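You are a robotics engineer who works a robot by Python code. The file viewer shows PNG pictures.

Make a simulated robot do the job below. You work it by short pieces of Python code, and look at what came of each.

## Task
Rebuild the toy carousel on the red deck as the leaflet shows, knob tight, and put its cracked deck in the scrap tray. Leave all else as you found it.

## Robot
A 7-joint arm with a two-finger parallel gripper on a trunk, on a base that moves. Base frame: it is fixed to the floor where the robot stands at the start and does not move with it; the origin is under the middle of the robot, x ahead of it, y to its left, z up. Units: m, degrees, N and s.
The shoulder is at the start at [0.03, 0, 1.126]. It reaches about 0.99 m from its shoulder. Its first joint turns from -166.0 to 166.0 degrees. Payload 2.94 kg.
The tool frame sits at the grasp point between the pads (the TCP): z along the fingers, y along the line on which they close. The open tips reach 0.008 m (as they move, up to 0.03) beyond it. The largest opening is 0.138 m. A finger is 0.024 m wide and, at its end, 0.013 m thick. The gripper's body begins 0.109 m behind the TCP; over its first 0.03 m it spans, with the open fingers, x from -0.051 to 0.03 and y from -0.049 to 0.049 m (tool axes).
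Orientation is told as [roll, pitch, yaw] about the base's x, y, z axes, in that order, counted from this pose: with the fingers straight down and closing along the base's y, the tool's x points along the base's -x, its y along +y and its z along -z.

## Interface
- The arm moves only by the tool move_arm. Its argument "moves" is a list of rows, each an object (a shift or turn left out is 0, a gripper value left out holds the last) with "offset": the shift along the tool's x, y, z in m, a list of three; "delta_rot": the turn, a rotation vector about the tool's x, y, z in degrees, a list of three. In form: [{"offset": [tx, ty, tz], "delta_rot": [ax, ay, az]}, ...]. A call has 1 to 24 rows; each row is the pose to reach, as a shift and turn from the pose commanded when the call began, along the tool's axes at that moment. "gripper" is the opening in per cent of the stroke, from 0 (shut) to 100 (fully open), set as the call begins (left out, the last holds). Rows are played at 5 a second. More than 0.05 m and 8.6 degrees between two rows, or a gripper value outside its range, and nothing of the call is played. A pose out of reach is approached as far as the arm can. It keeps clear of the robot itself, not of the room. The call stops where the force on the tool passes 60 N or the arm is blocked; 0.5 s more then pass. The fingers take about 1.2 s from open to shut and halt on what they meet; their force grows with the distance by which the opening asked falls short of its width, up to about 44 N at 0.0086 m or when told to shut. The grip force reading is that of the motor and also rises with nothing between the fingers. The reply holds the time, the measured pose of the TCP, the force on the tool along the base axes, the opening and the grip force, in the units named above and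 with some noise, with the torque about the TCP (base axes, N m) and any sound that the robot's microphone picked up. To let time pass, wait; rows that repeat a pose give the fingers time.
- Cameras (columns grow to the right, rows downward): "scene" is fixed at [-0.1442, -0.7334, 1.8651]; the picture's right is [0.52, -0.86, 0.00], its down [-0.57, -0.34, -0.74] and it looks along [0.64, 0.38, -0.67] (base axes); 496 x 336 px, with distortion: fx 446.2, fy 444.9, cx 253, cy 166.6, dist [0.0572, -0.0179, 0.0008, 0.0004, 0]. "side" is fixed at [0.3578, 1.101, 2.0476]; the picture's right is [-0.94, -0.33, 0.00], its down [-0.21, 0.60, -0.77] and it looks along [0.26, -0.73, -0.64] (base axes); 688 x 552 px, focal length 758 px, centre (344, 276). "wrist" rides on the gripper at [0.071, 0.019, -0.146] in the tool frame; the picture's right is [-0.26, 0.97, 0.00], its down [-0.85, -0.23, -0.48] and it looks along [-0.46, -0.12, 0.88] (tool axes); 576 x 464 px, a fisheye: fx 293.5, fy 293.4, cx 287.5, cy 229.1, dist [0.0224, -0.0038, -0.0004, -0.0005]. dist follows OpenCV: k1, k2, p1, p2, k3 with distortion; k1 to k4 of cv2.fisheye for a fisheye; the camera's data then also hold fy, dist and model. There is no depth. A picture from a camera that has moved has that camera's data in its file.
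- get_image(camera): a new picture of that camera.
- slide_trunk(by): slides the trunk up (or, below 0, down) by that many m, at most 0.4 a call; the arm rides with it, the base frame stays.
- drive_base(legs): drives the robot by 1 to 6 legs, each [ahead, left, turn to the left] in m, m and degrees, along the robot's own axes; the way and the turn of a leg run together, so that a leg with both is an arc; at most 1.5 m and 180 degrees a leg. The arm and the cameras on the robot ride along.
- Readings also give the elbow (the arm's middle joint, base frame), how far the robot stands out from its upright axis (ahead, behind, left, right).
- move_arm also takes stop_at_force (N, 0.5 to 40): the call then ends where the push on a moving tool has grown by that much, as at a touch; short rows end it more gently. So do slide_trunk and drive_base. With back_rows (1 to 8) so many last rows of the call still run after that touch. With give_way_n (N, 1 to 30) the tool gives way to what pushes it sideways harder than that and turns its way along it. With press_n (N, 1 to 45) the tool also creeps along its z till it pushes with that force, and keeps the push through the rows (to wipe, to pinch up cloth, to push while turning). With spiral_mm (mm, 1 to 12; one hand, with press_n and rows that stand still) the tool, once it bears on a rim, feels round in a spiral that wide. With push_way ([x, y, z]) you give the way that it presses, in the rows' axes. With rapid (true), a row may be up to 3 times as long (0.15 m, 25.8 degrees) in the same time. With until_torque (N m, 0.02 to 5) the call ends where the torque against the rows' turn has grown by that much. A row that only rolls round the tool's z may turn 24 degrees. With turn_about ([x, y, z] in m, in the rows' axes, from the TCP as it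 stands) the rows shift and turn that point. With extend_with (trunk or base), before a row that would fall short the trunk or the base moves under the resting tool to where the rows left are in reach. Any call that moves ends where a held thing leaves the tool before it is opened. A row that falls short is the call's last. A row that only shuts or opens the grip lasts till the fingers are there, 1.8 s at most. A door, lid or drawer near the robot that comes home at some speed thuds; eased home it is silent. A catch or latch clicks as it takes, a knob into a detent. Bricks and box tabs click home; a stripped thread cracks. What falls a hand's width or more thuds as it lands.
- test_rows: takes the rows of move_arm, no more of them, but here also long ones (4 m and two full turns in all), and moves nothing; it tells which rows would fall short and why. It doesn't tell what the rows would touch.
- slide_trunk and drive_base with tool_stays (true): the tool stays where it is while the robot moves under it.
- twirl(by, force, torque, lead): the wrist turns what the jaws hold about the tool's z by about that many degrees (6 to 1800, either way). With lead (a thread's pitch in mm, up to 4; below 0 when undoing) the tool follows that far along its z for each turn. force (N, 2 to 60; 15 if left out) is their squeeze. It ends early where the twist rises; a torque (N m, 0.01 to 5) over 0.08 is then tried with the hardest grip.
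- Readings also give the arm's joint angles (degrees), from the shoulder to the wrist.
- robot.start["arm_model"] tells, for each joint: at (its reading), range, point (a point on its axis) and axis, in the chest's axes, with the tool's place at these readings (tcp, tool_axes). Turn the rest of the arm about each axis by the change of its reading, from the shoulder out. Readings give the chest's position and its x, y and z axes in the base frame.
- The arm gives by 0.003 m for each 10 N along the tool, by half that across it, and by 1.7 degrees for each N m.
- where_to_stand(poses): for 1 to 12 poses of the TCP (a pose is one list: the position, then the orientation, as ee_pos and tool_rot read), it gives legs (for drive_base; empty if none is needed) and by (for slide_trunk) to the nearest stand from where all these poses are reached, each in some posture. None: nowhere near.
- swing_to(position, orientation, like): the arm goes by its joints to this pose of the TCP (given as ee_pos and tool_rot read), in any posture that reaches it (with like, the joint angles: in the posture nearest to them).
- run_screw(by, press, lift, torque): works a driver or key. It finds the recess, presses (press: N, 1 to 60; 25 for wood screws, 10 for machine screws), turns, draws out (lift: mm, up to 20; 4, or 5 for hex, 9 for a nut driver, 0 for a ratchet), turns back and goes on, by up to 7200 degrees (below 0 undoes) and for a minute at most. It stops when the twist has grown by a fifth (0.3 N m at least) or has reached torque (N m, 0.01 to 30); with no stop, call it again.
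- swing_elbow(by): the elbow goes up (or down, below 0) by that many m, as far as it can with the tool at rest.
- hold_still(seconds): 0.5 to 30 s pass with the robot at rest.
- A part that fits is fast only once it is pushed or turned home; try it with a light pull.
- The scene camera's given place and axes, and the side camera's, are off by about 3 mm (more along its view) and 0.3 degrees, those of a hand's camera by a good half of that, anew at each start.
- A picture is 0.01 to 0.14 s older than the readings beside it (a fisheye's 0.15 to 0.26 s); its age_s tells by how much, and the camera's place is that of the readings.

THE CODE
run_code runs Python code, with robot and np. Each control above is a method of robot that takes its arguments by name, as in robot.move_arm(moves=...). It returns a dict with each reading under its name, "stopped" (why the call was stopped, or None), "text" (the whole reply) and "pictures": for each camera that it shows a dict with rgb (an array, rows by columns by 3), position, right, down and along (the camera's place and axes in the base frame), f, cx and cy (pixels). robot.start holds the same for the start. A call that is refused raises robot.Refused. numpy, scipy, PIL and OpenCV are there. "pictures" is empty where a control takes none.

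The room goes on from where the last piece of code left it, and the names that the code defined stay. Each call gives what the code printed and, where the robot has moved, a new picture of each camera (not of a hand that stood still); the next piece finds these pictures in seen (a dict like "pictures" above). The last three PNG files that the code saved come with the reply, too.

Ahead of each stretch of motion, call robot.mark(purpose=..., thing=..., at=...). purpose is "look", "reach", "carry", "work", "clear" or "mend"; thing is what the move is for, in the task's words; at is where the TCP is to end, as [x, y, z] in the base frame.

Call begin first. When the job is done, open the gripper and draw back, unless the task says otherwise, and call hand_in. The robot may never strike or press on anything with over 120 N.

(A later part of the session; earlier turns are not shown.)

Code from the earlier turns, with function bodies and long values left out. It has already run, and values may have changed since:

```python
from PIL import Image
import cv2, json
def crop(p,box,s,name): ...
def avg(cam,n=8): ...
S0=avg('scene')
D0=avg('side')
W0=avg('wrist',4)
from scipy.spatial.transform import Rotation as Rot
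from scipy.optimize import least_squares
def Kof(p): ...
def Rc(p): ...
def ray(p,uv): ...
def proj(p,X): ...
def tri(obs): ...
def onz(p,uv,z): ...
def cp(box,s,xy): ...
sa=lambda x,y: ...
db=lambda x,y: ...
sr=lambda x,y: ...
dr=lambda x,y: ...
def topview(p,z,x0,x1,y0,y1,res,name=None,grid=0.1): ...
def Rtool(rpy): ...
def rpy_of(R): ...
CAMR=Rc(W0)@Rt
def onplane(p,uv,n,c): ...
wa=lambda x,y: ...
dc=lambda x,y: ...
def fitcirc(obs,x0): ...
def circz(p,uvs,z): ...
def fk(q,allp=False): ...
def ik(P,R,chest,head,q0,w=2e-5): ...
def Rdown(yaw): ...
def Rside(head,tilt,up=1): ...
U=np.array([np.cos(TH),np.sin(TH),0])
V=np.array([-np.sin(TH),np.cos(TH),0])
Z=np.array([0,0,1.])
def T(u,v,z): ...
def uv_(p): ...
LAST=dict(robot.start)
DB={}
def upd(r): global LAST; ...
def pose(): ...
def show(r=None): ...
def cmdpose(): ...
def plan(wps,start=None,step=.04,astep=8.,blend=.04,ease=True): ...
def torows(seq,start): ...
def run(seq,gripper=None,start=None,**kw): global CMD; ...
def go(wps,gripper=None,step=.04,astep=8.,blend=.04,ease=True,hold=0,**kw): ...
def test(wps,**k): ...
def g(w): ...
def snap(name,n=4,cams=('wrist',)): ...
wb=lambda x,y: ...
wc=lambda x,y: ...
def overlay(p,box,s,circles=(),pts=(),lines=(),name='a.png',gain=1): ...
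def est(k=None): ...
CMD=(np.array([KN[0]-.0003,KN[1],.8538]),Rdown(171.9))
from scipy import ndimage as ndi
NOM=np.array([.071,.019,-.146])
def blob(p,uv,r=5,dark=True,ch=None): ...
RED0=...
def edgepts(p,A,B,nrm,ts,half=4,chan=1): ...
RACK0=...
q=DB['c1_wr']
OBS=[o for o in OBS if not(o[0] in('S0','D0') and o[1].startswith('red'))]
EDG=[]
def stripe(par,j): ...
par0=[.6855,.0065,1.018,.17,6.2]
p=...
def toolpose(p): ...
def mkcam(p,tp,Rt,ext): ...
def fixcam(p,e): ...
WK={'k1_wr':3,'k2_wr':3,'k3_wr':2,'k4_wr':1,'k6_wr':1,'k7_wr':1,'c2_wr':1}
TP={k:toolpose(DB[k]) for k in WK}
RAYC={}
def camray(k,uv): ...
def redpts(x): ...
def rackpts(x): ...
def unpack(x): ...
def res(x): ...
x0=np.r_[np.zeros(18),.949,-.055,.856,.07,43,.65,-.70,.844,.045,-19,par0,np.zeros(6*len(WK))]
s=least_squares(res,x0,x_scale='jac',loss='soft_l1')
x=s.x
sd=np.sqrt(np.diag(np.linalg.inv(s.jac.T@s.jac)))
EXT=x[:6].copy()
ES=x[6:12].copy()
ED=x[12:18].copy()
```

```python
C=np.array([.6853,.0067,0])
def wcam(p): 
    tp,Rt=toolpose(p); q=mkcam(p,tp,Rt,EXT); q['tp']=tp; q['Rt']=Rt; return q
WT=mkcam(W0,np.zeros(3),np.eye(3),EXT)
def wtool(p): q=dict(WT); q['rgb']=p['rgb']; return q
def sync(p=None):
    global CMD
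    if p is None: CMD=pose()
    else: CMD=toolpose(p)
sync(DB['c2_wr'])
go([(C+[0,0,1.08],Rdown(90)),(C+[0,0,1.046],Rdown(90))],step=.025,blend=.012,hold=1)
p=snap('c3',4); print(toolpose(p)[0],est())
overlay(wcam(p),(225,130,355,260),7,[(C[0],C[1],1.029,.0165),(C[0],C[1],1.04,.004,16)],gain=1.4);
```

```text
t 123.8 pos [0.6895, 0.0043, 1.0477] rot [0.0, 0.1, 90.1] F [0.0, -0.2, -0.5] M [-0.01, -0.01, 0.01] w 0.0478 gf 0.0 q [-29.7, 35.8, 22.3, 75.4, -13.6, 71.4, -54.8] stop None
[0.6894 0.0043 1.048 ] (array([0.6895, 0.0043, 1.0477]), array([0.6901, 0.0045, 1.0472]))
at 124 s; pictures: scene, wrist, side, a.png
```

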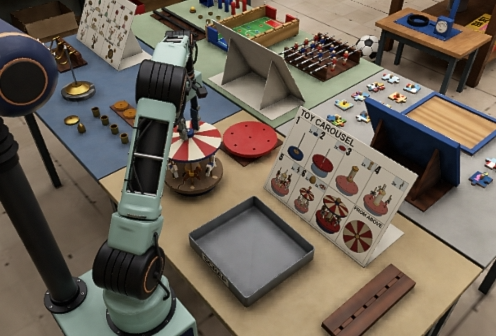

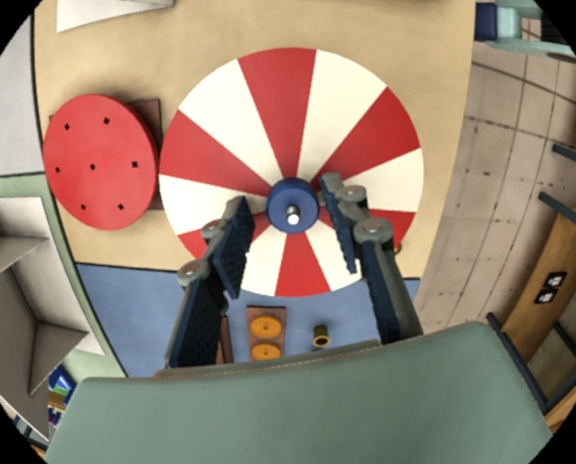

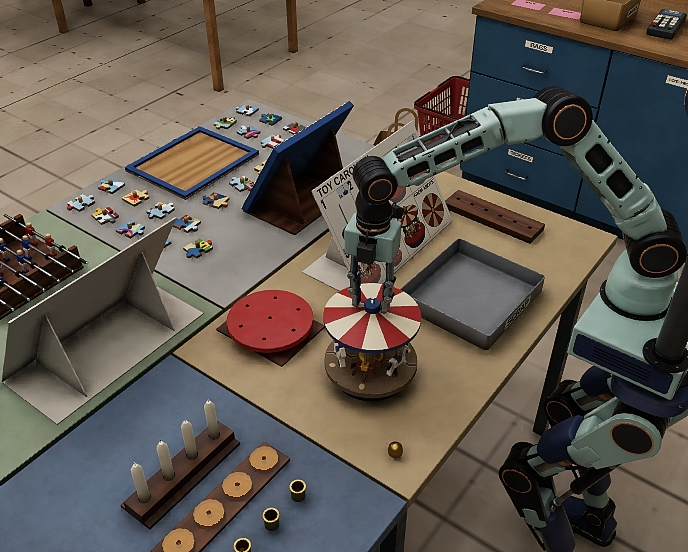

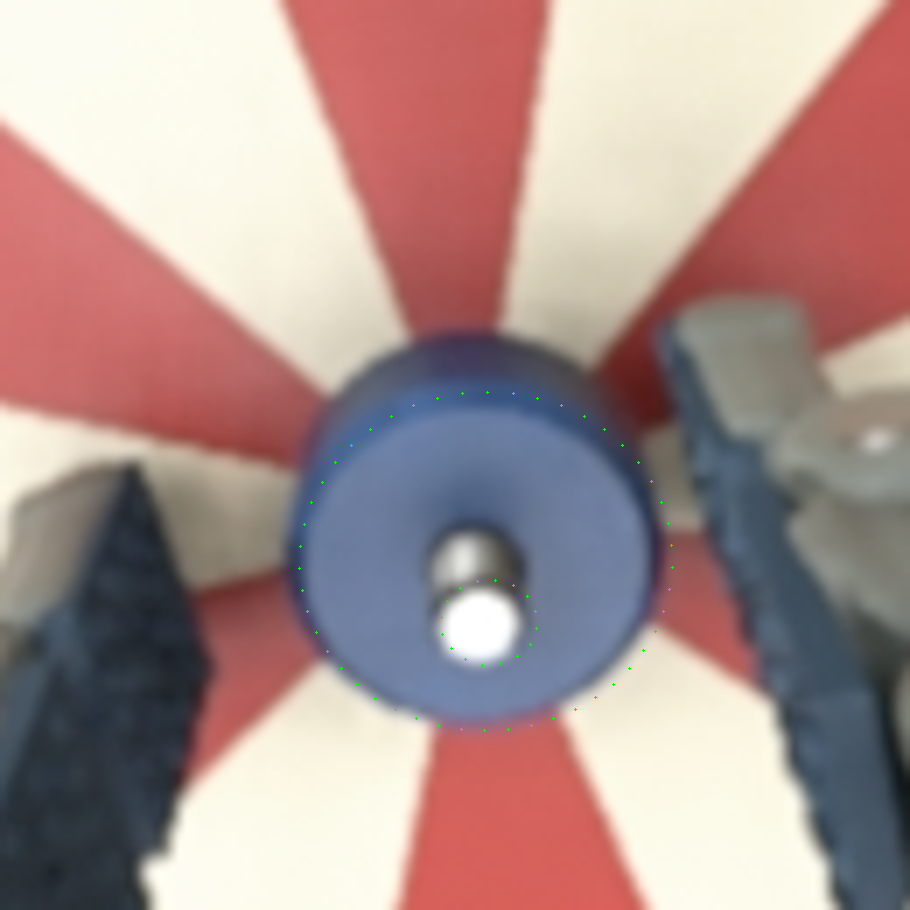

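```python
CMD=(np.array([.6892,.0043,1.0477]),Rdown(90.1))
go([(C+[0.0003,0,1.0465],Rdown(90))],hold=1)
run([CMD],gripper=g(.018)); show()
p=snap('c4',4); print(toolpose(p)[0],est())
F0=np.array(LAST['force'])
robot.mark(purpose='carry',thing='carousel canopy',at=list(T(.5,-.355,.88)))
go([(C+[0.0003,0,1.075],None)],step=.006,ease=False,hold=2,stop_at_force=8)
p=snap('c5',4,('wrist','side','scene'))
crop(DB['c5_si'],(310,250,440,410),6,'a.png')
```

```text
t 124.4 pos [0.6855, 0.0058, 1.0463] rot [0.0, 0.1, 90.1] F [0.4, -0.1, -1.5] M [0.05, -0.03, -0.05] w 0.0478 gf 0.1 q [-29.9, 35.5, 22.4, 76.0, -13.6, 71.0, -54.4] stop None
t 125.2 pos [0.6852, 0.0059, 1.0463] rot [0.1, 0.1, 90.1] F [-0.7, 0.3, -0.3] M [0.0, -0.03, -0.01] w 0.0336 gf 43.7 q [-30.0, 35.5, 22.4, 76.0, -13.5, 71.1, -54.4] stop None
    ['mean force: [-0.64, -0.53, 0.13]']
[0.6857 0.0068 1.0464] (array([0.6852, 0.0059, 1.0463]), array([0.686 , 0.0081, 1.0468]))
t 126.9 pos [0.6857, 0.0083, 1.0727] rot [0.1, 0.2, 90.1] F [0.2, -1.3, -2.4] M [0.02, 0.03, 0.0] w 0.0336 gf 43.6 q [-30.1, 34.5, 22.7, 73.3, -13.2, 74.8, -54.8] stop None
    ['mean force: [-0.21, -1.11, -2.3]']
at 127 s; pictures: scene, wrist, side, a.png
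```

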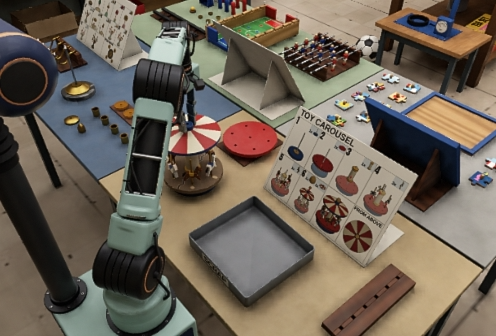

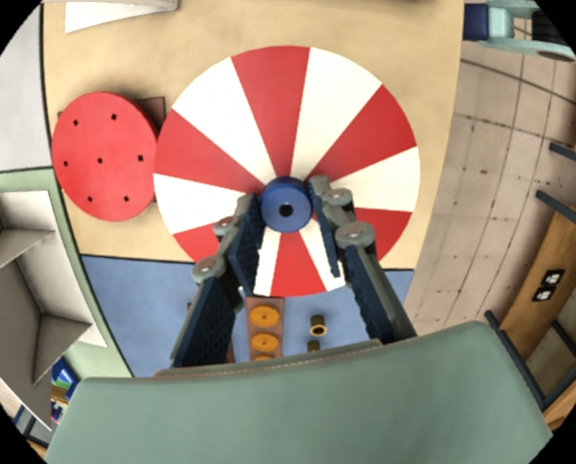

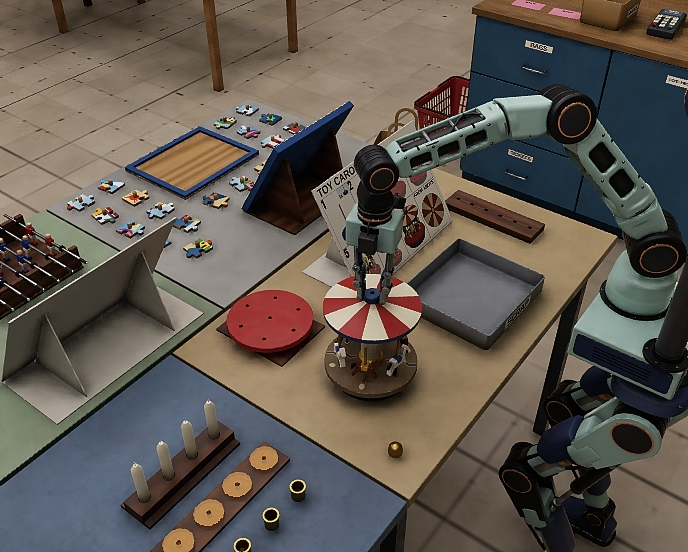

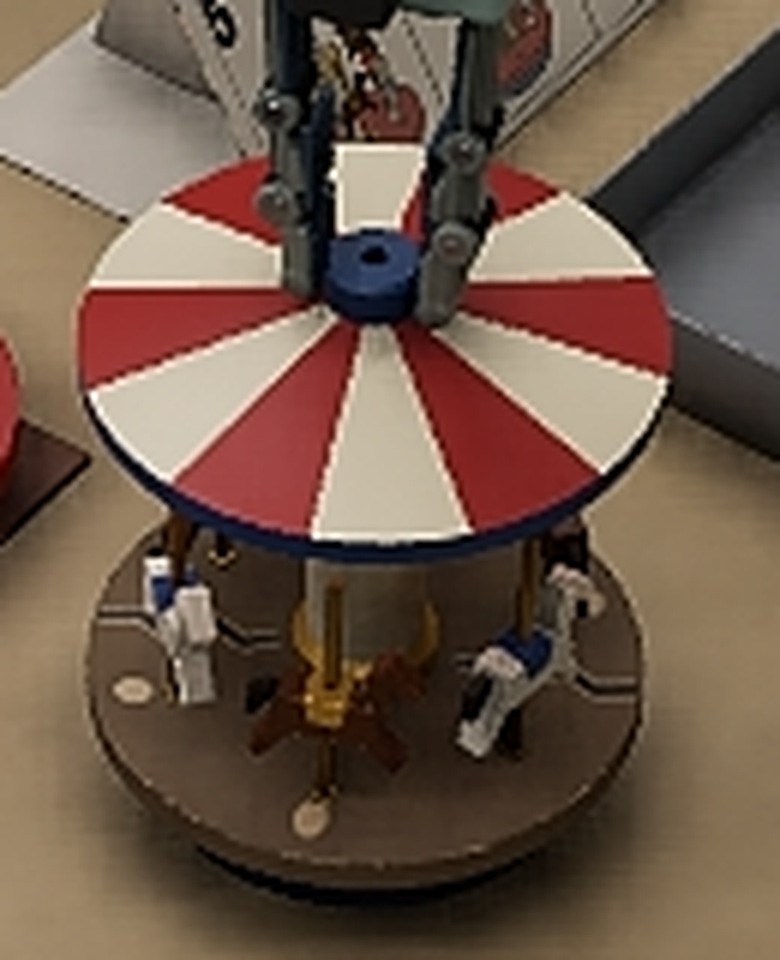

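```python
SC=fixcam(S0,ES); DC=fixcam(D0,ED)
def topuv(p,z,u0,u1,v0,v1,res,name=None,grid=.05,gain=1):
    us=np.arange(u1,u0,-res); vs=np.arange(v1,v0,-res); A,B=np.meshgrid(us,vs,indexing='ij')
    X=A.reshape(-1,1)*U+B.reshape(-1,1)*V+z*Z
    uv=proj(p,X).reshape(A.shape+(2,)).astype(np.float32); im=cv2.remap(p['rgb'],uv[...,0],uv[...,1],cv2.INTER_CUBIC)
    im=(255*(im/255.)**(1/gain)).astype(np.uint8)
    if grid:
        for x in np.arange(np.ceil(u0/grid)*grid,u1,grid):
            r=int(round((u1-x)/res)); cv2.line(im,(0,r),(im.shape[1],r),(0,200,200),1); cv2.putText(im,'%.2f'%x,(2,r-2),0,.4,(255,0,255),1)
        for y in np.arange(np.ceil(v0/grid)*grid,v1,grid):
            c=int(round((v1-y)/res)); cv2.line(im,(c,0),(c,im.shape[0]),(0,200,200),1); cv2.putText(im,'%.2f'%y,(c+2,12),0,.4,(255,0,255),1)
    if name: Image.fromarray(im).save(name)
    return im
i1=topuv(DC,.822,.35,.9,-.68,.05,.001); i2=topuv(wcam(W0),.822,.35,.9,-.68,.05,.001)
Image.fromarray(np.vstack([i1,i2])).save('a.png')
```

```text
at 127 s; pictures: a.png
```

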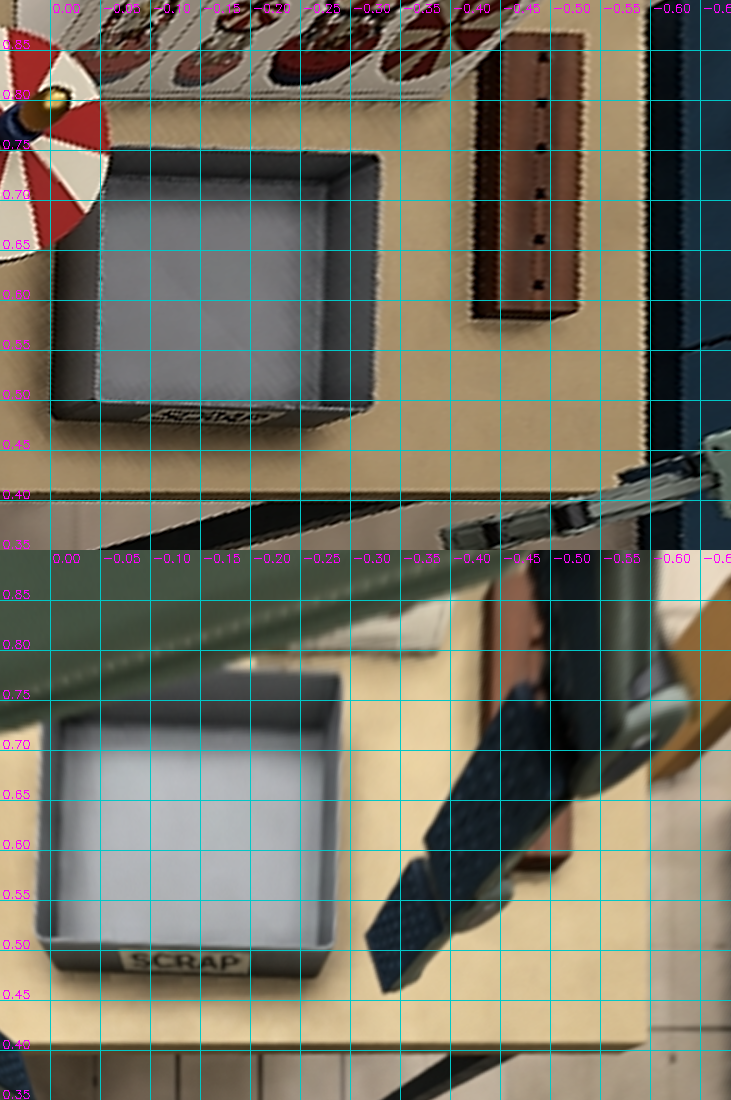

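```python
CN=T(.474,-.39,0)
go([(C+[0.0003,0,1.135],None),(T(.56,-.03,1.135),Rdown(55)),(CN+[0,0,1.02],Rdown(0)),(CN+[0,0,.915],Rdown(-10))],blend=.03,hold=1)
p=snap('c6',4,('wrist','side','scene')); print(toolpose(p)[0],CMD[0])
crop(DB['c6_si'],(310,270,440,410),7,'a.png'); crop(DB['c6_si'],(500,170,640,300),7,'b.png')
```

```text
t 132.1 pos [0.3345, -0.5154, 0.9146] rot [0.0, 0.1, -9.8] F [-0.4, 0.0, -2.4] M [0.01, 0.0, 0.01] w 0.0336 gf 43.6 q [10.0, 13.4, -34.3, 138.8, 14.5, 31.0, -63.4] stop None
[ 0.3347 -0.5153  0.9144] [ 0.3348 -0.5145  0.915 ]
at 132 s; pictures: scene, wrist, side, a.png, b.png
```

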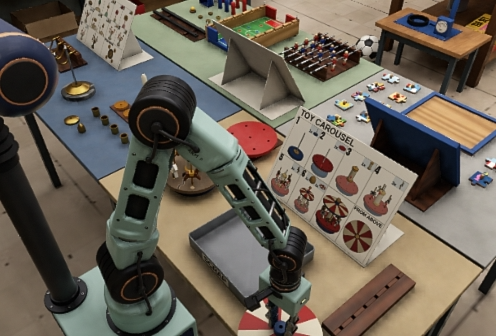

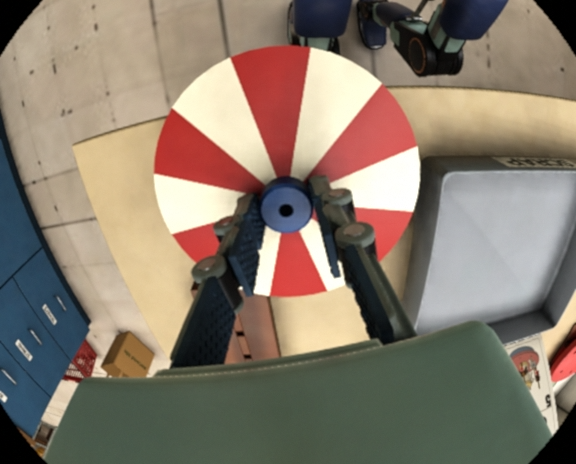

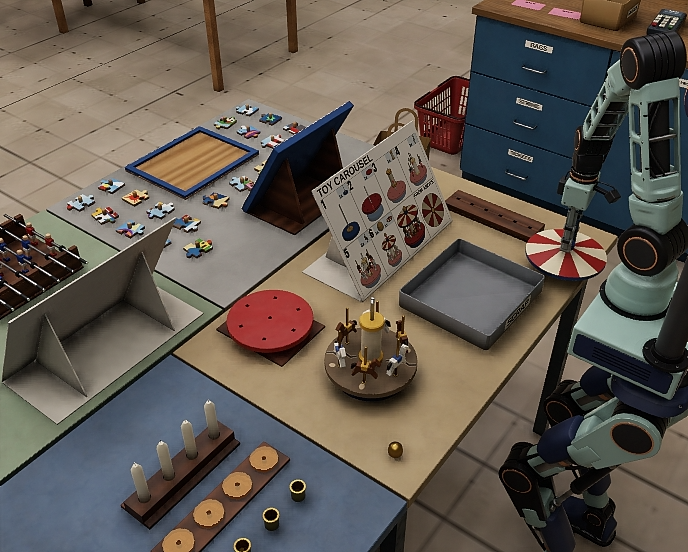

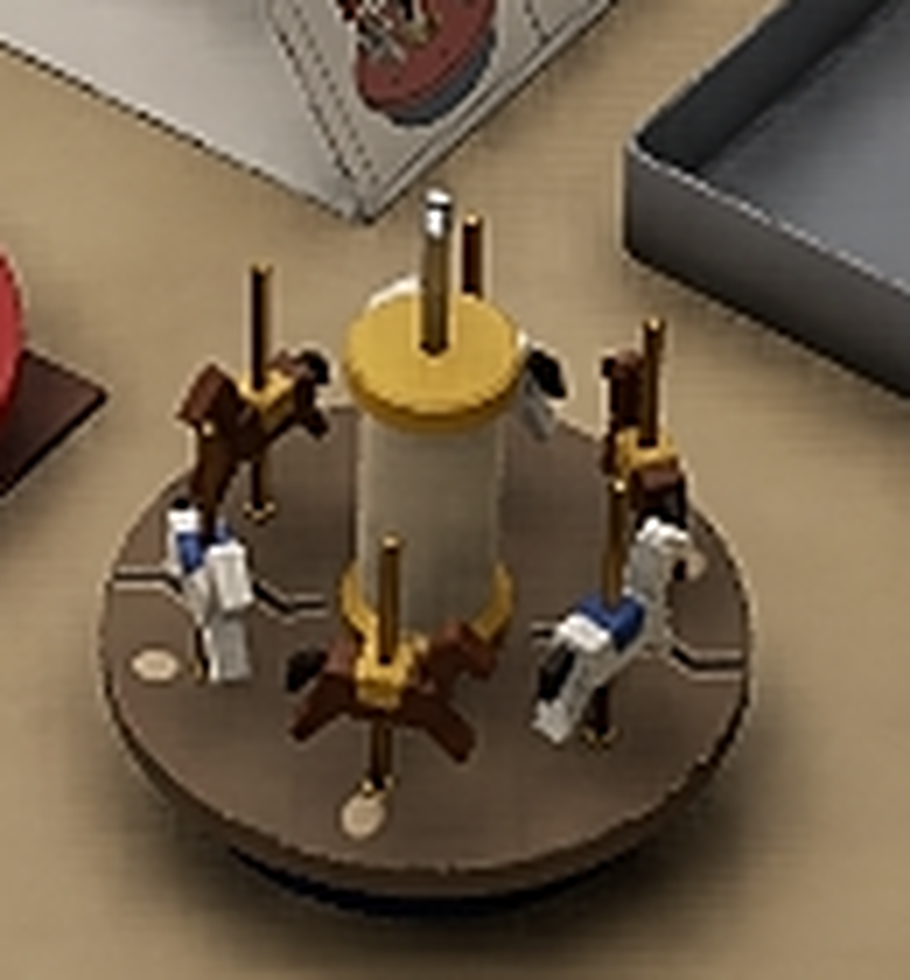

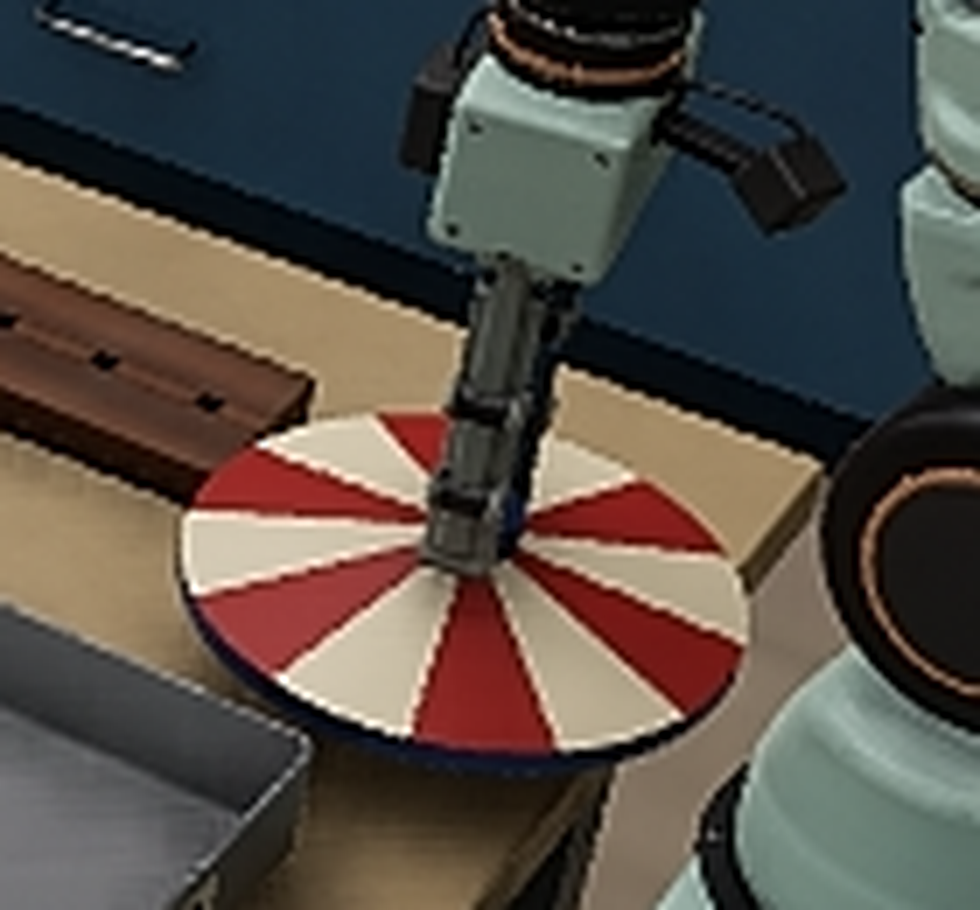

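```python
def tpose(name):
    return toolpose(DB[name+'_wr'])
go([(CN+[0,0,.868],None)],step=.004,ease=False,stop_at_force=3)
p=snap('c7',4,('wrist','side')); print(toolpose(p)[0],est())
crop(DB['c7_si'],(500,170,640,300),7,'b.png')
```

```text
t 134.6 pos [0.3345, -0.5141, 0.8808] rot [0.0, 0.1, -9.8] F [0.1, -0.1, -2.9] M [0.0, 0.0, 0.0] w 0.0336 gf 43.6 q [15.0, 18.9, -29.0, 139.9, 21.7, 25.0, -69.8] stop stopped in row 10: the force on the tool changed by as much as was asked; the commanded pose now lies on the row's line, as far along as the tool got
    ["stopped in row 10: the force on the tool changed by as much as was asked; the commanded pose now lies on the row's line, as far along as the tool got"]
[ 0.3353 -0.5134  0.8808] (array([ 0.3345, -0.5141,  0.8808]), array([ 0.3357, -0.5135,  0.8809]))
at 135 s; pictures: scene, wrist, side, b.png
```

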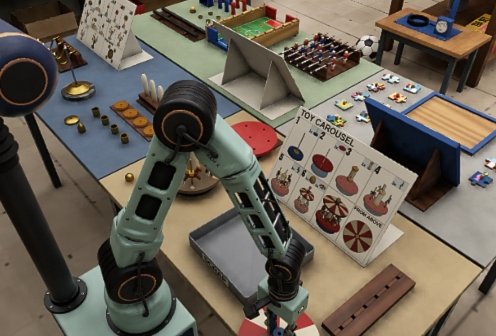

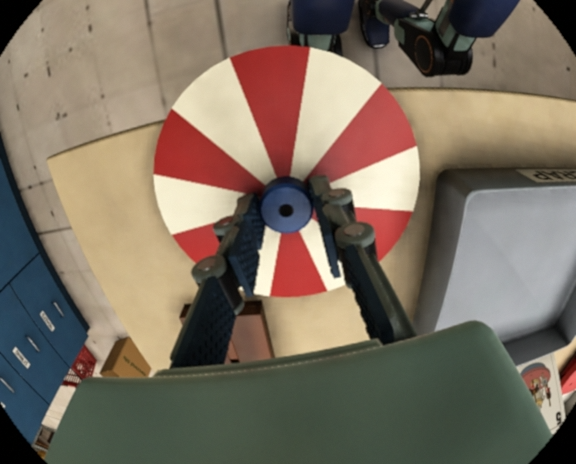

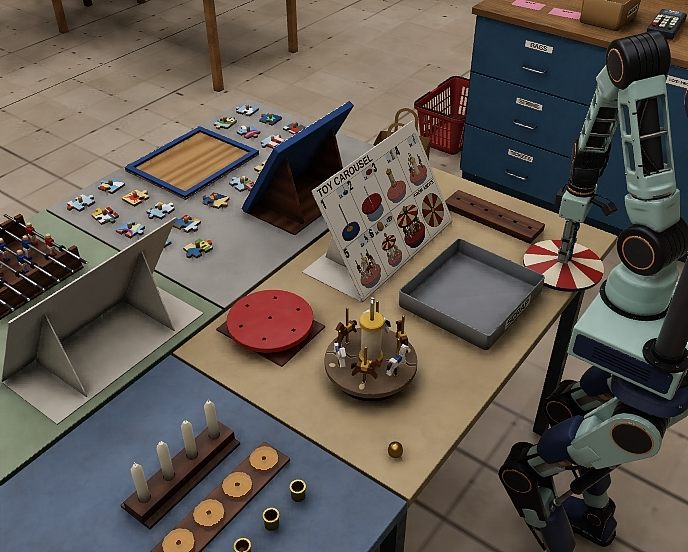

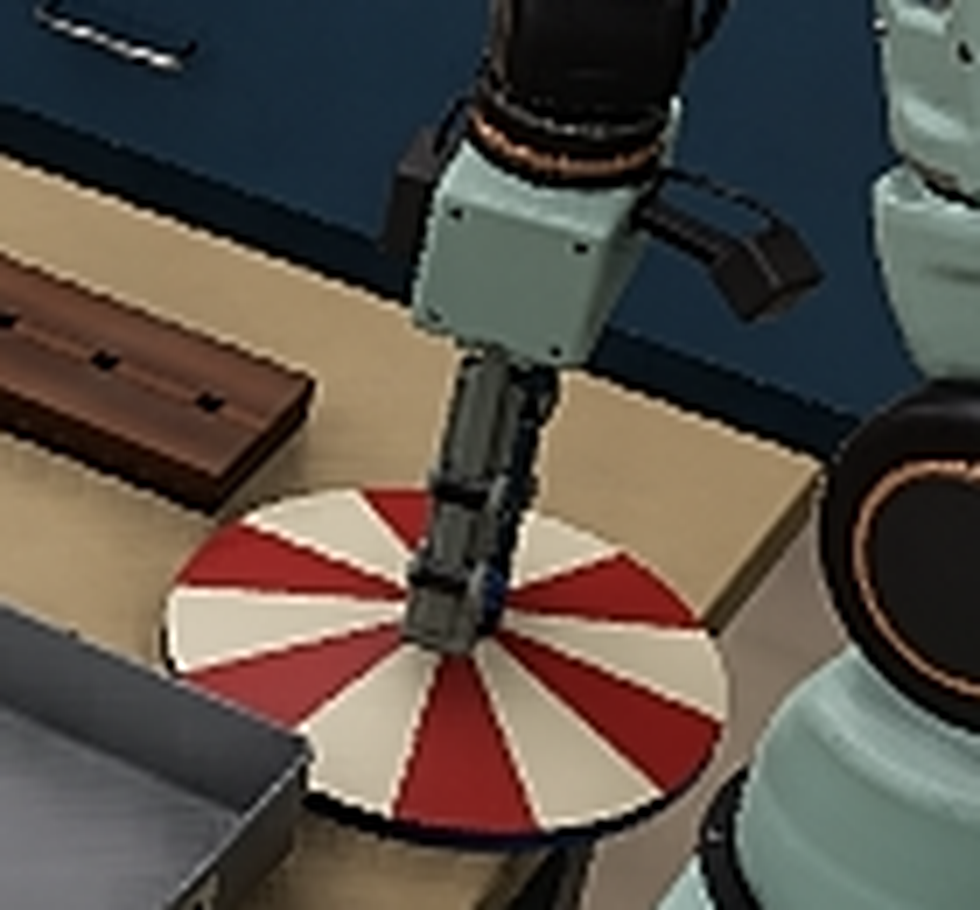

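```python
CAN_SET=(CN+[0,0,.8805],Rdown(-10))
CMD=(CN+[0,0,.8807],Rdown(-10))
robot.mark(purpose='clear',thing='carousel canopy',at=[CN[0],CN[1],.95])
run([CMD],gripper=g(.048)); show()
p=snap('c8',3,('wrist',))
de=lambda x,y:cp((310,270),7,(x,y))
tops=[(262,270),(473,218),(655,323),(619,484),(391,540)]
for z in(.96,.965,.97): 
    q=np.array([onz(DC,de(*a),z) for a in tops]); print(z,circz(DC,[de(*a) for a in tops],z),np.degrees(np.arctan2(q[:,1]-C[1],q[:,0]-C[0])))
for z in(.86,.865,.87):
    q=np.array([onz(DC,de(*a),z) for a in [(260,512),(600,737),(378,790)]]); print(z,np.hypot(q[:,1]-C[1],q[:,0]-C[0]),np.degrees(np.arctan2(q[:,1]-C[1],q[:,0]-C[0])))
def zon(p,uv,xy):
    o,d=ray(p,uv); t=((np.array(xy[:2])-o[:2])@d[:2])/(d[:2]@d[:2]); X=o+t*d; return X[2],np.linalg.norm(X[:2]-xy[:2])
print('spindle top',zon(DC,de(437,198),C),'col top',zon(DC,de(434,350),C))
print(circz(DC,[de(*a) for a in [(347,352),(434,410),(521,352),(434,293)]],.99))
i1=overlay(DB['c7_wr'],(140,30,440,310),2,name=None); i2=overlay(p,(140,30,440,310),2,name=None)
Image.fromarray(np.hstack([i1,i2])).save('a.png')
```

```text
t 135.1 pos [0.3346, -0.5142, 0.8808] rot [0.0, 0.1, -9.8] F [0.2, -1.5, 0.8] M [-0.01, 0.02, 0.02] w 0.0482 gf 0.0 q [15.0, 19.0, -29.0, 139.9, 21.7, 25.0, -69.9] stop None
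    ['mean force: [-0.08, 0.12, -0.81]']
0.96 (array([ 0.6877, -0.005 ,  0.0702]), np.float64(0.0008915653275747976)) [ -29.6389  -80.8545 -133.896   166.4654   96.2832]
0.965 (array([0.6862, 0.0001, 0.0699]), np.float64(0.0008874667753797638)) [ -26.777   -81.3591 -137.4641  162.5371   97.1258]
0.97 (array([0.6847, 0.0052, 0.0695]), np.float64(0.0008833681310498054)) [ -23.586   -81.9419 -141.2981  158.9101   97.8486]
0.86 [0.0743 0.0665 0.0649] [-27.5932 160.6389  95.4626]
0.865 [0.0707 0.0691 0.0694] [-24.8043 157.4171  96.2296]
0.87 [0.0673 0.072  0.0738] [-21.7265 154.4418  96.9042]
spindle top (np.float64(1.0404136064773275), np.float64(0.0004357103324416313)) col top (np.float64(0.9809099047714407), np.float64(6.295461386237191e-05))
(array([0.6824, 0.0163, 0.0251]), np.float64(0.00023233715817179076))
at 135 s; pictures: scene, wrist, side, a.png
```

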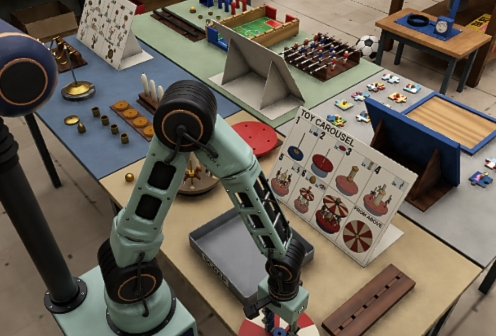

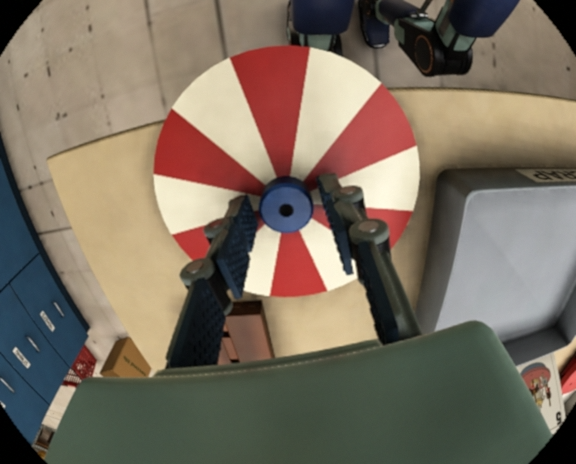

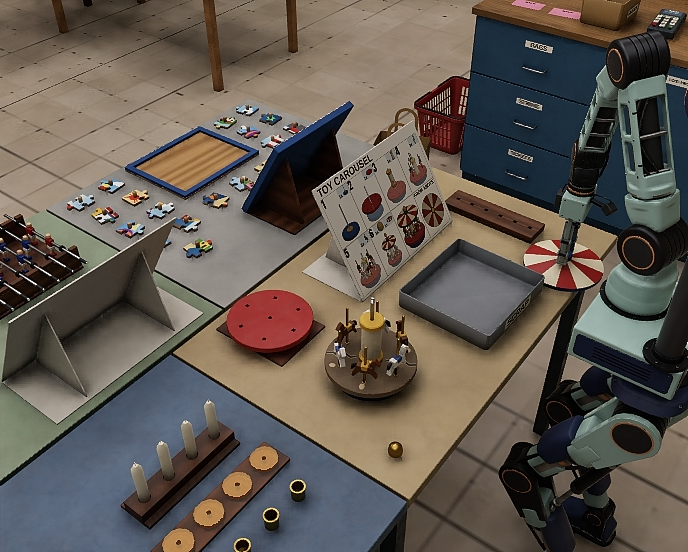

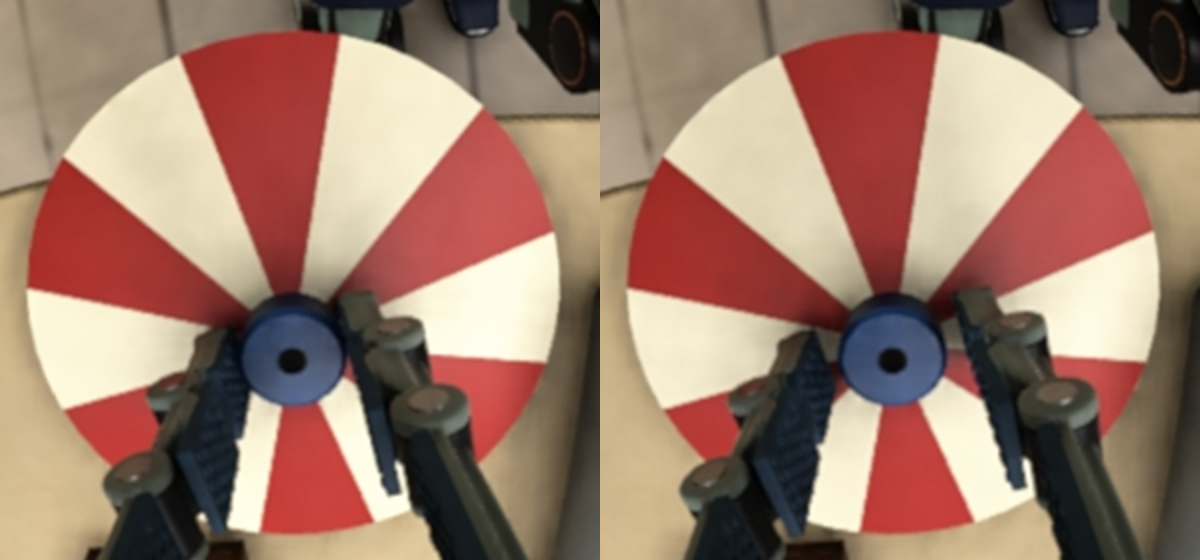

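```python
LBL=np.array([.780,-.213,.823]);LBR=np.array([.647,-.611,.823]);LTL=np.array([.919,-.261,1.084])
def leafpt(a,b): return LBL+a*(LBR-LBL)+b*(LTL-LBL)
for tp,yw in[(T(.70,-.22,.99),55),(T(.70,-.25,.99),65),(T(.72,-.22,.97),60),(T(.68,-.20,1.0),45),(T(.72,-.18,.98),72),(T(.72,-.25,1.0),50)]:
    c=mkcam(W0,tp,Rdown(yw),EXT)
    print(uv_(tp),yw,[(n,proj(c,leafpt(a,b)).round(0).tolist(),round(float(np.linalg.norm(leafpt(a,b)-c['position'])),2)) for n,a,b in[('4',.875,.62),('5',.125,.2),('7',.625,.2),('3',.625,.62)]])
```

```text
[ 0.7  -0.22  0.99] 55 [('4', [12.0, 228.0], 0.28), ('5', [282.0, 342.0], 0.41), ('7', [175.0, 226.0], 0.32), ('3', [92.0, 317.0], 0.28)]
[ 0.7  -0.25  0.99] 65 [('4', [16.0, 214.0], 0.27), ('5', [260.0, 352.0], 0.43), ('7', [178.0, 231.0], 0.32), ('3', [89.0, 314.0], 0.28)]
[ 0.72 -0.22  0.97] 60 [('4', [-5.0, 205.0], 0.25), ('5', [279.0, 349.0], 0.39), ('7', [176.0, 217.0], 0.29), ('3', [79.0, 313.0], 0.25)]
[ 0.68 -0.2   1.  ] 45 [('4', [19.0, 259.0], 0.32), ('5', [292.0, 335.0], 0.41), ('7', [168.0, 236.0], 0.34), ('3', [100.0, 329.0], 0.31)]
[ 0.72 -0.18  0.98] 72 [('4', [-21.0, 92.0], 0.25), ('5', [230.0, 318.0], 0.37), ('7', [154.0, 153.0], 0.28), ('3', [32.0, 223.0], 0.24)]
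[ 0.72 -0.25  1.  ] 50 [('4', [57.0, 255.0], 0.27), ('5', [321.0, 341.0], 0.43), ('7', [215.0, 239.0], 0.32), ('3', [145.0, 334.0], 0.28)]
at 135 s; pictures: none, as the robot has not moved
```

```python
go([(CN+[0,0,.94],None)],step=.04,ease=False)
PH=np.array([-82.,-22,38,-142,158,98])
def hpos(phi,r=.07): return C+r*np.array([np.cos(np.radians(phi)),np.sin(np.radians(phi)),0])
robot.mark(purpose='reach',thing='white horse',at=list(hpos(-82)+[0,0,.977]))
go([(T(.705,-.24,.98),Rdown(58))],gripper=g(.022),hold=1)
p=snap('l1',12); print(toolpose(p)[0],CMD[0])
def leafview(c,a0,a1,b0,b1,res=.0004):
    A,B=np.meshgrid(np.arange(a0,a1,res/.42),np.arange(b1,b0,-res/.30))
    X=LBL+A.reshape(-1,1)*(LBR-LBL)+B.reshape(-1,1)*(LTL-LBL)
    uv=proj(c,X).reshape(A.shape+(2,)).astype(np.float32); return cv2.remap(c['rgb'],uv[...,0],uv[...,1],cv2.INTER_LANCZOS4)
im=leafview(wcam(p),.45,1.02,0,.9,.00022); Image.fromarray((255*(im/255.)**.75).astype(np.uint8)).save('a.png')
```

```text
t 136.0 pos [0.3343, -0.5184, 0.942] rot [0.0, 0.0, -9.8] F [-0.4, -0.5, -0.6] M [0.04, 0.03, -0.02] w 0.0482 gf 0.3 q [7.6, 8.5, -36.4, 137.4, 8.6, 36.0, -58.1] stop None
t 138.6 pos [0.6011, -0.4395, 0.9796] rot [0.0, -0.3, 57.8] F [-0.4, -0.2, -0.8] M [-0.02, 0.01, -0.03] w 0.0221 gf 0.0 q [-2.9, 23.1, -12.2, 106.2, 6.3, 51.5, -87.2] stop None
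[ 0.601  -0.4391  0.9797] [ 0.6002 -0.4409  0.98  ]
at 139 s; pictures: scene, wrist, side, a.png
```

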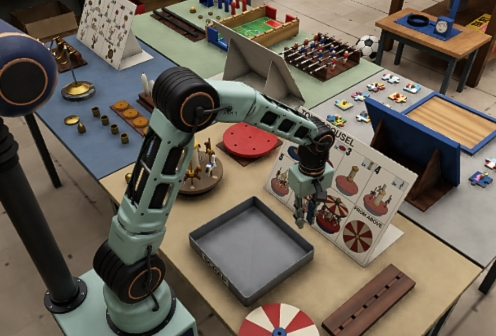

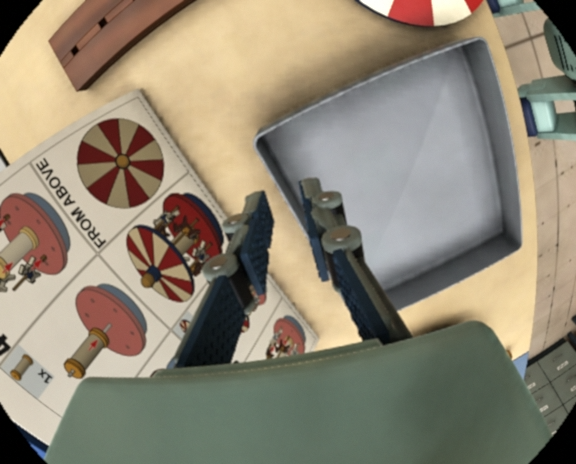

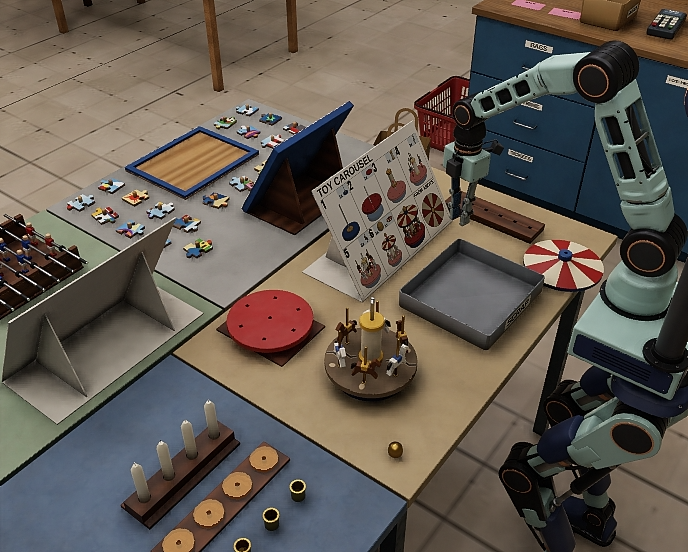

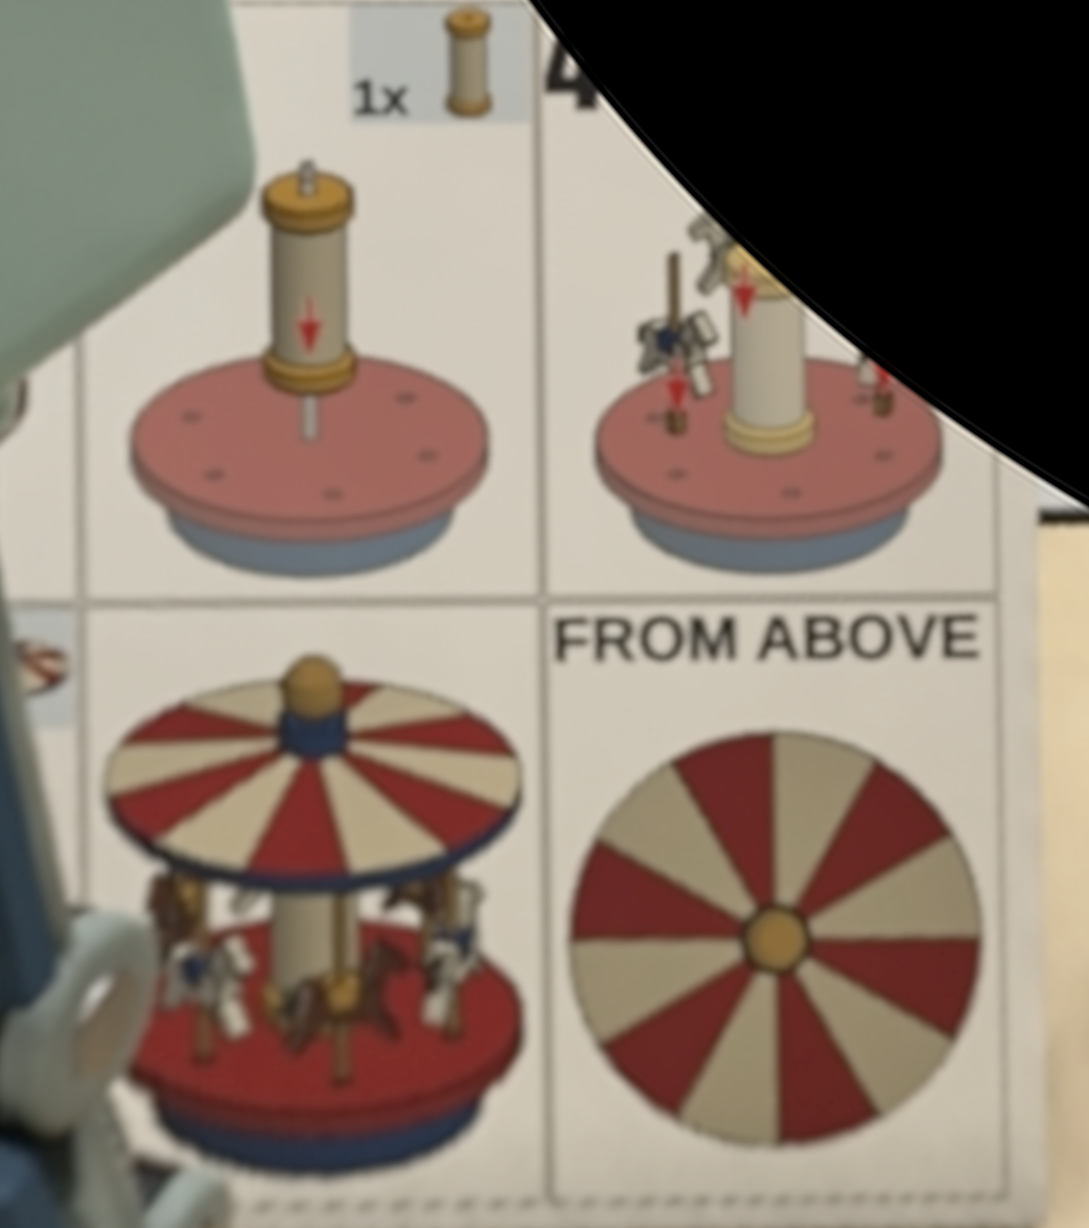

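```python
H=hpos(-82)
go([(T(.69,.05,1.03),Rdown(92)),(H+[0,0,1.015],Rdown(98))],blend=.03,hold=1)
p=snap('h0a',6); print(toolpose(p)[0],CMD[0])
def poleov(c,box,s,phis,name='a.png',gain=1.4):
    cs=[];ls=[]
    for f in phis:
        h=hpos(f); cs+=[(h[0],h[1],.971,.003,10),(h[0],h[1],.866,.004,10)]
    cs+=[(C[0],C[1],.866,.1,90),(C[0],C[1],.983,.025,30),(C[0],C[1],1.04,.004,10)]
    return overlay(c,box,s,cs,name=name,gain=gain)
poleov(wcam(p),(170,90,400,320),5,PH);
```

```text
t 141.6 pos [0.6958, -0.0595, 1.019] rot [0.0, -0.2, 98.0] F [0.2, 0.1, -0.3] M [0.0, 0.0, 0.0] w 0.0221 gf 0.0 q [-35.5, 32.5, 2.6, 83.1, -1.3, 64.5, -76.9] stop None
[ 0.6956 -0.0595  1.0188] [ 0.695  -0.0626  1.015 ]
at 142 s; pictures: scene, wrist, side, a.png
```

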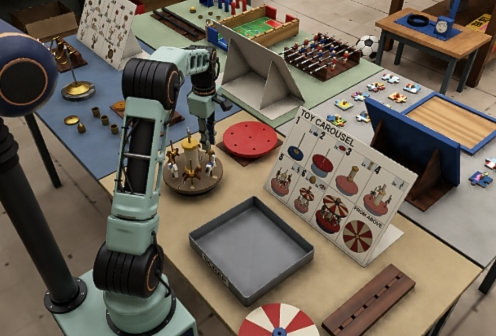

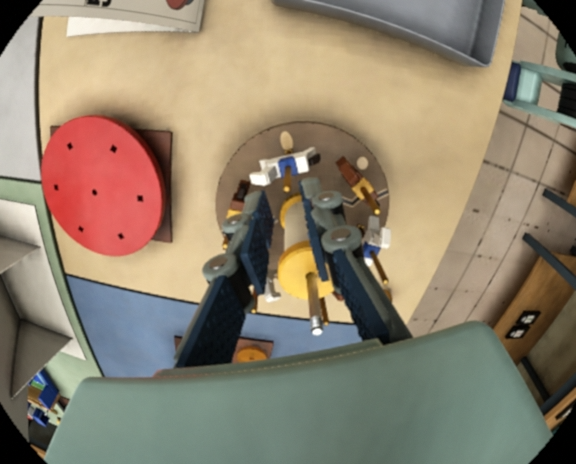

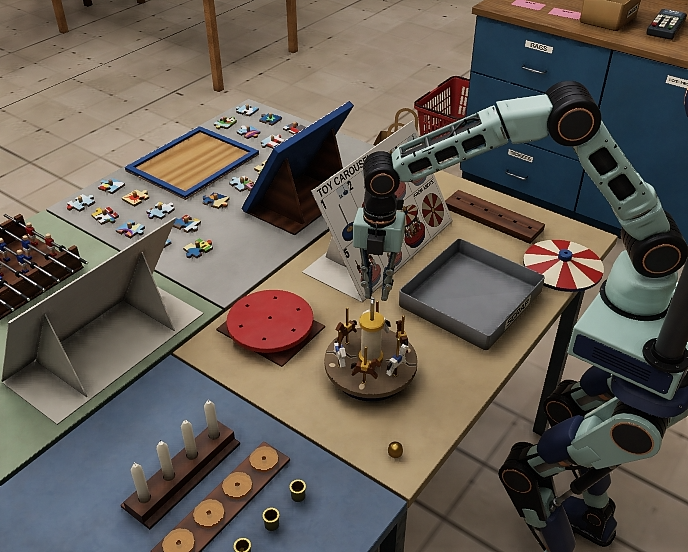

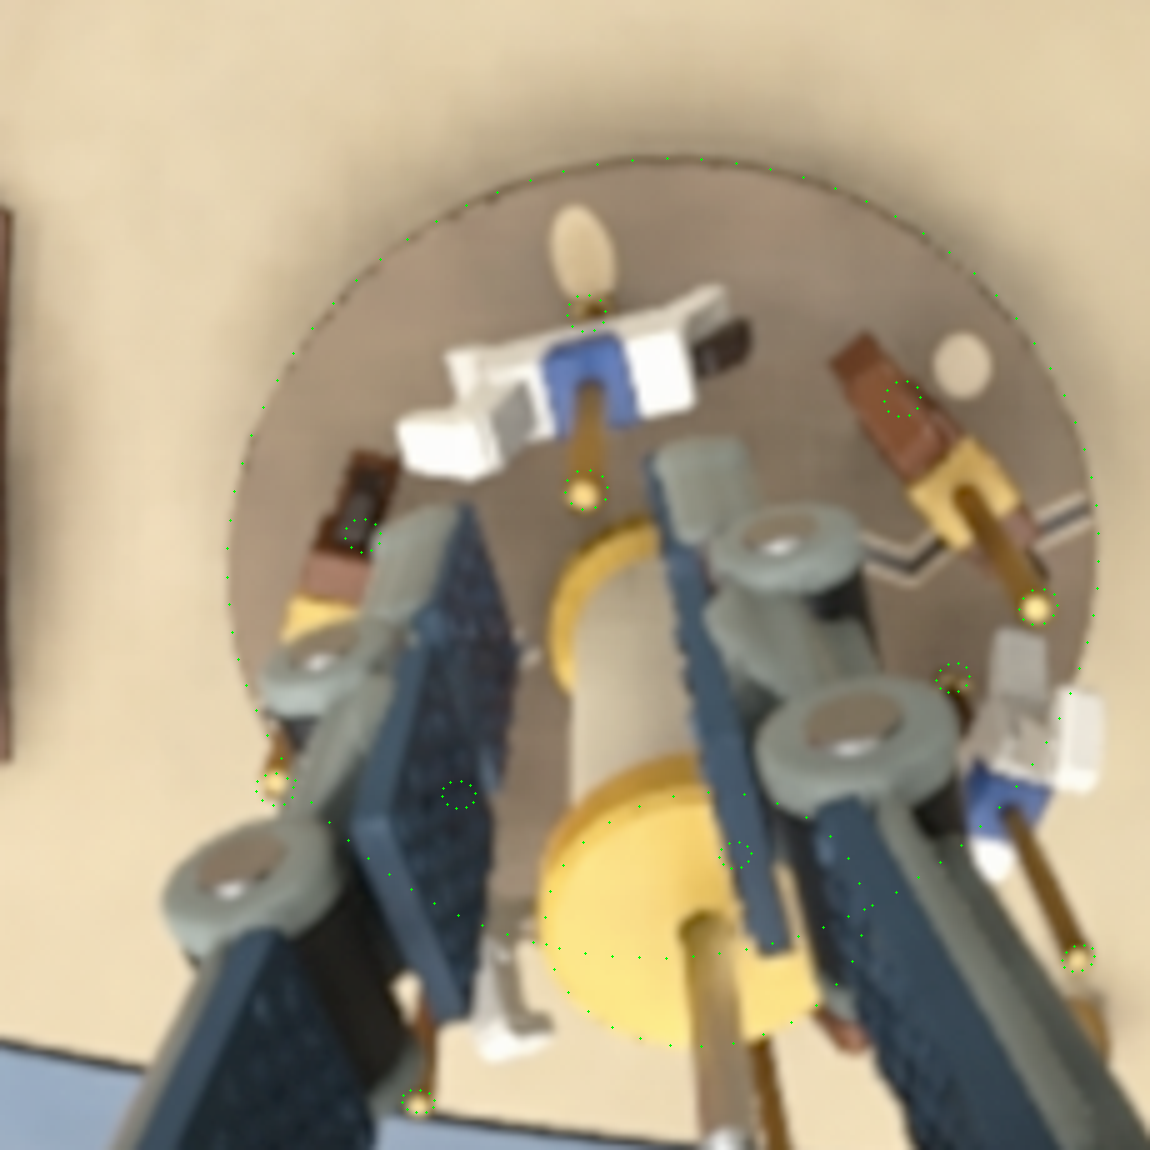

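```python
def toptip(c,X,r=4):
    b=blob(c,proj(c,X),r,dark=False,ch=1); return b[0],onz(c,b[0],X[2])
def err():
    a,b=est(); e=((a+b)/2-CMD[0])*1000; print('  err mm',e.round(1),'rot',np.degrees(Rot.from_matrix(pose()[1]@CMD[1].T).as_rotvec()).round(2))
c=wcam(p)
for f in(-82,-142,158): print(f,toptip(c,hpos(f)+[0,0,.971],3)[1]-hpos(f))
t=toptip(c,H+[0,0,.971],3)[1]
go([([t[0],t[1],.976],None)],step=.015,hold=1); err()
p=snap('h0b',6); c=wcam(p); print(c['tp'])
uv,t2=toptip(c,np.r_[t[:2],.971],3); print(t2,c['Rt'].T@(t2-c['tp']))
overlay(c,(225,130,355,260),7,[(t2[0],t2[1],.971,.0025,10)],[c['tp']+c['Rt']@[0,0,z] for z in(.005,.03,.11)],gain=1.4);
```

```text
-82 [0.0006 0.0008 0.971 ]
-142 [0.0004 0.0003 0.971 ]
158 [0.     0.0008 0.971 ]
t 142.8 pos [0.6945, -0.0613, 0.9789] rot [0.1, -0.1, 98.0] F [0.0, 0.7, 0.1] M [0.03, 0.01, 0.03] w 0.0221 gf 0.0 q [-35.2, 34.9, 2.8, 86.2, -1.7, 58.9, -76.7] stop None
  err mm [-0.1  0.4  2.5] rot [0.09 0.11 0.  ]
[ 0.6949 -0.0617  0.9786]
[ 0.6955 -0.0626  0.971 ] [ 0.001  -0.0005  0.0076]
at 143 s; pictures: scene, wrist, side, a.png
```

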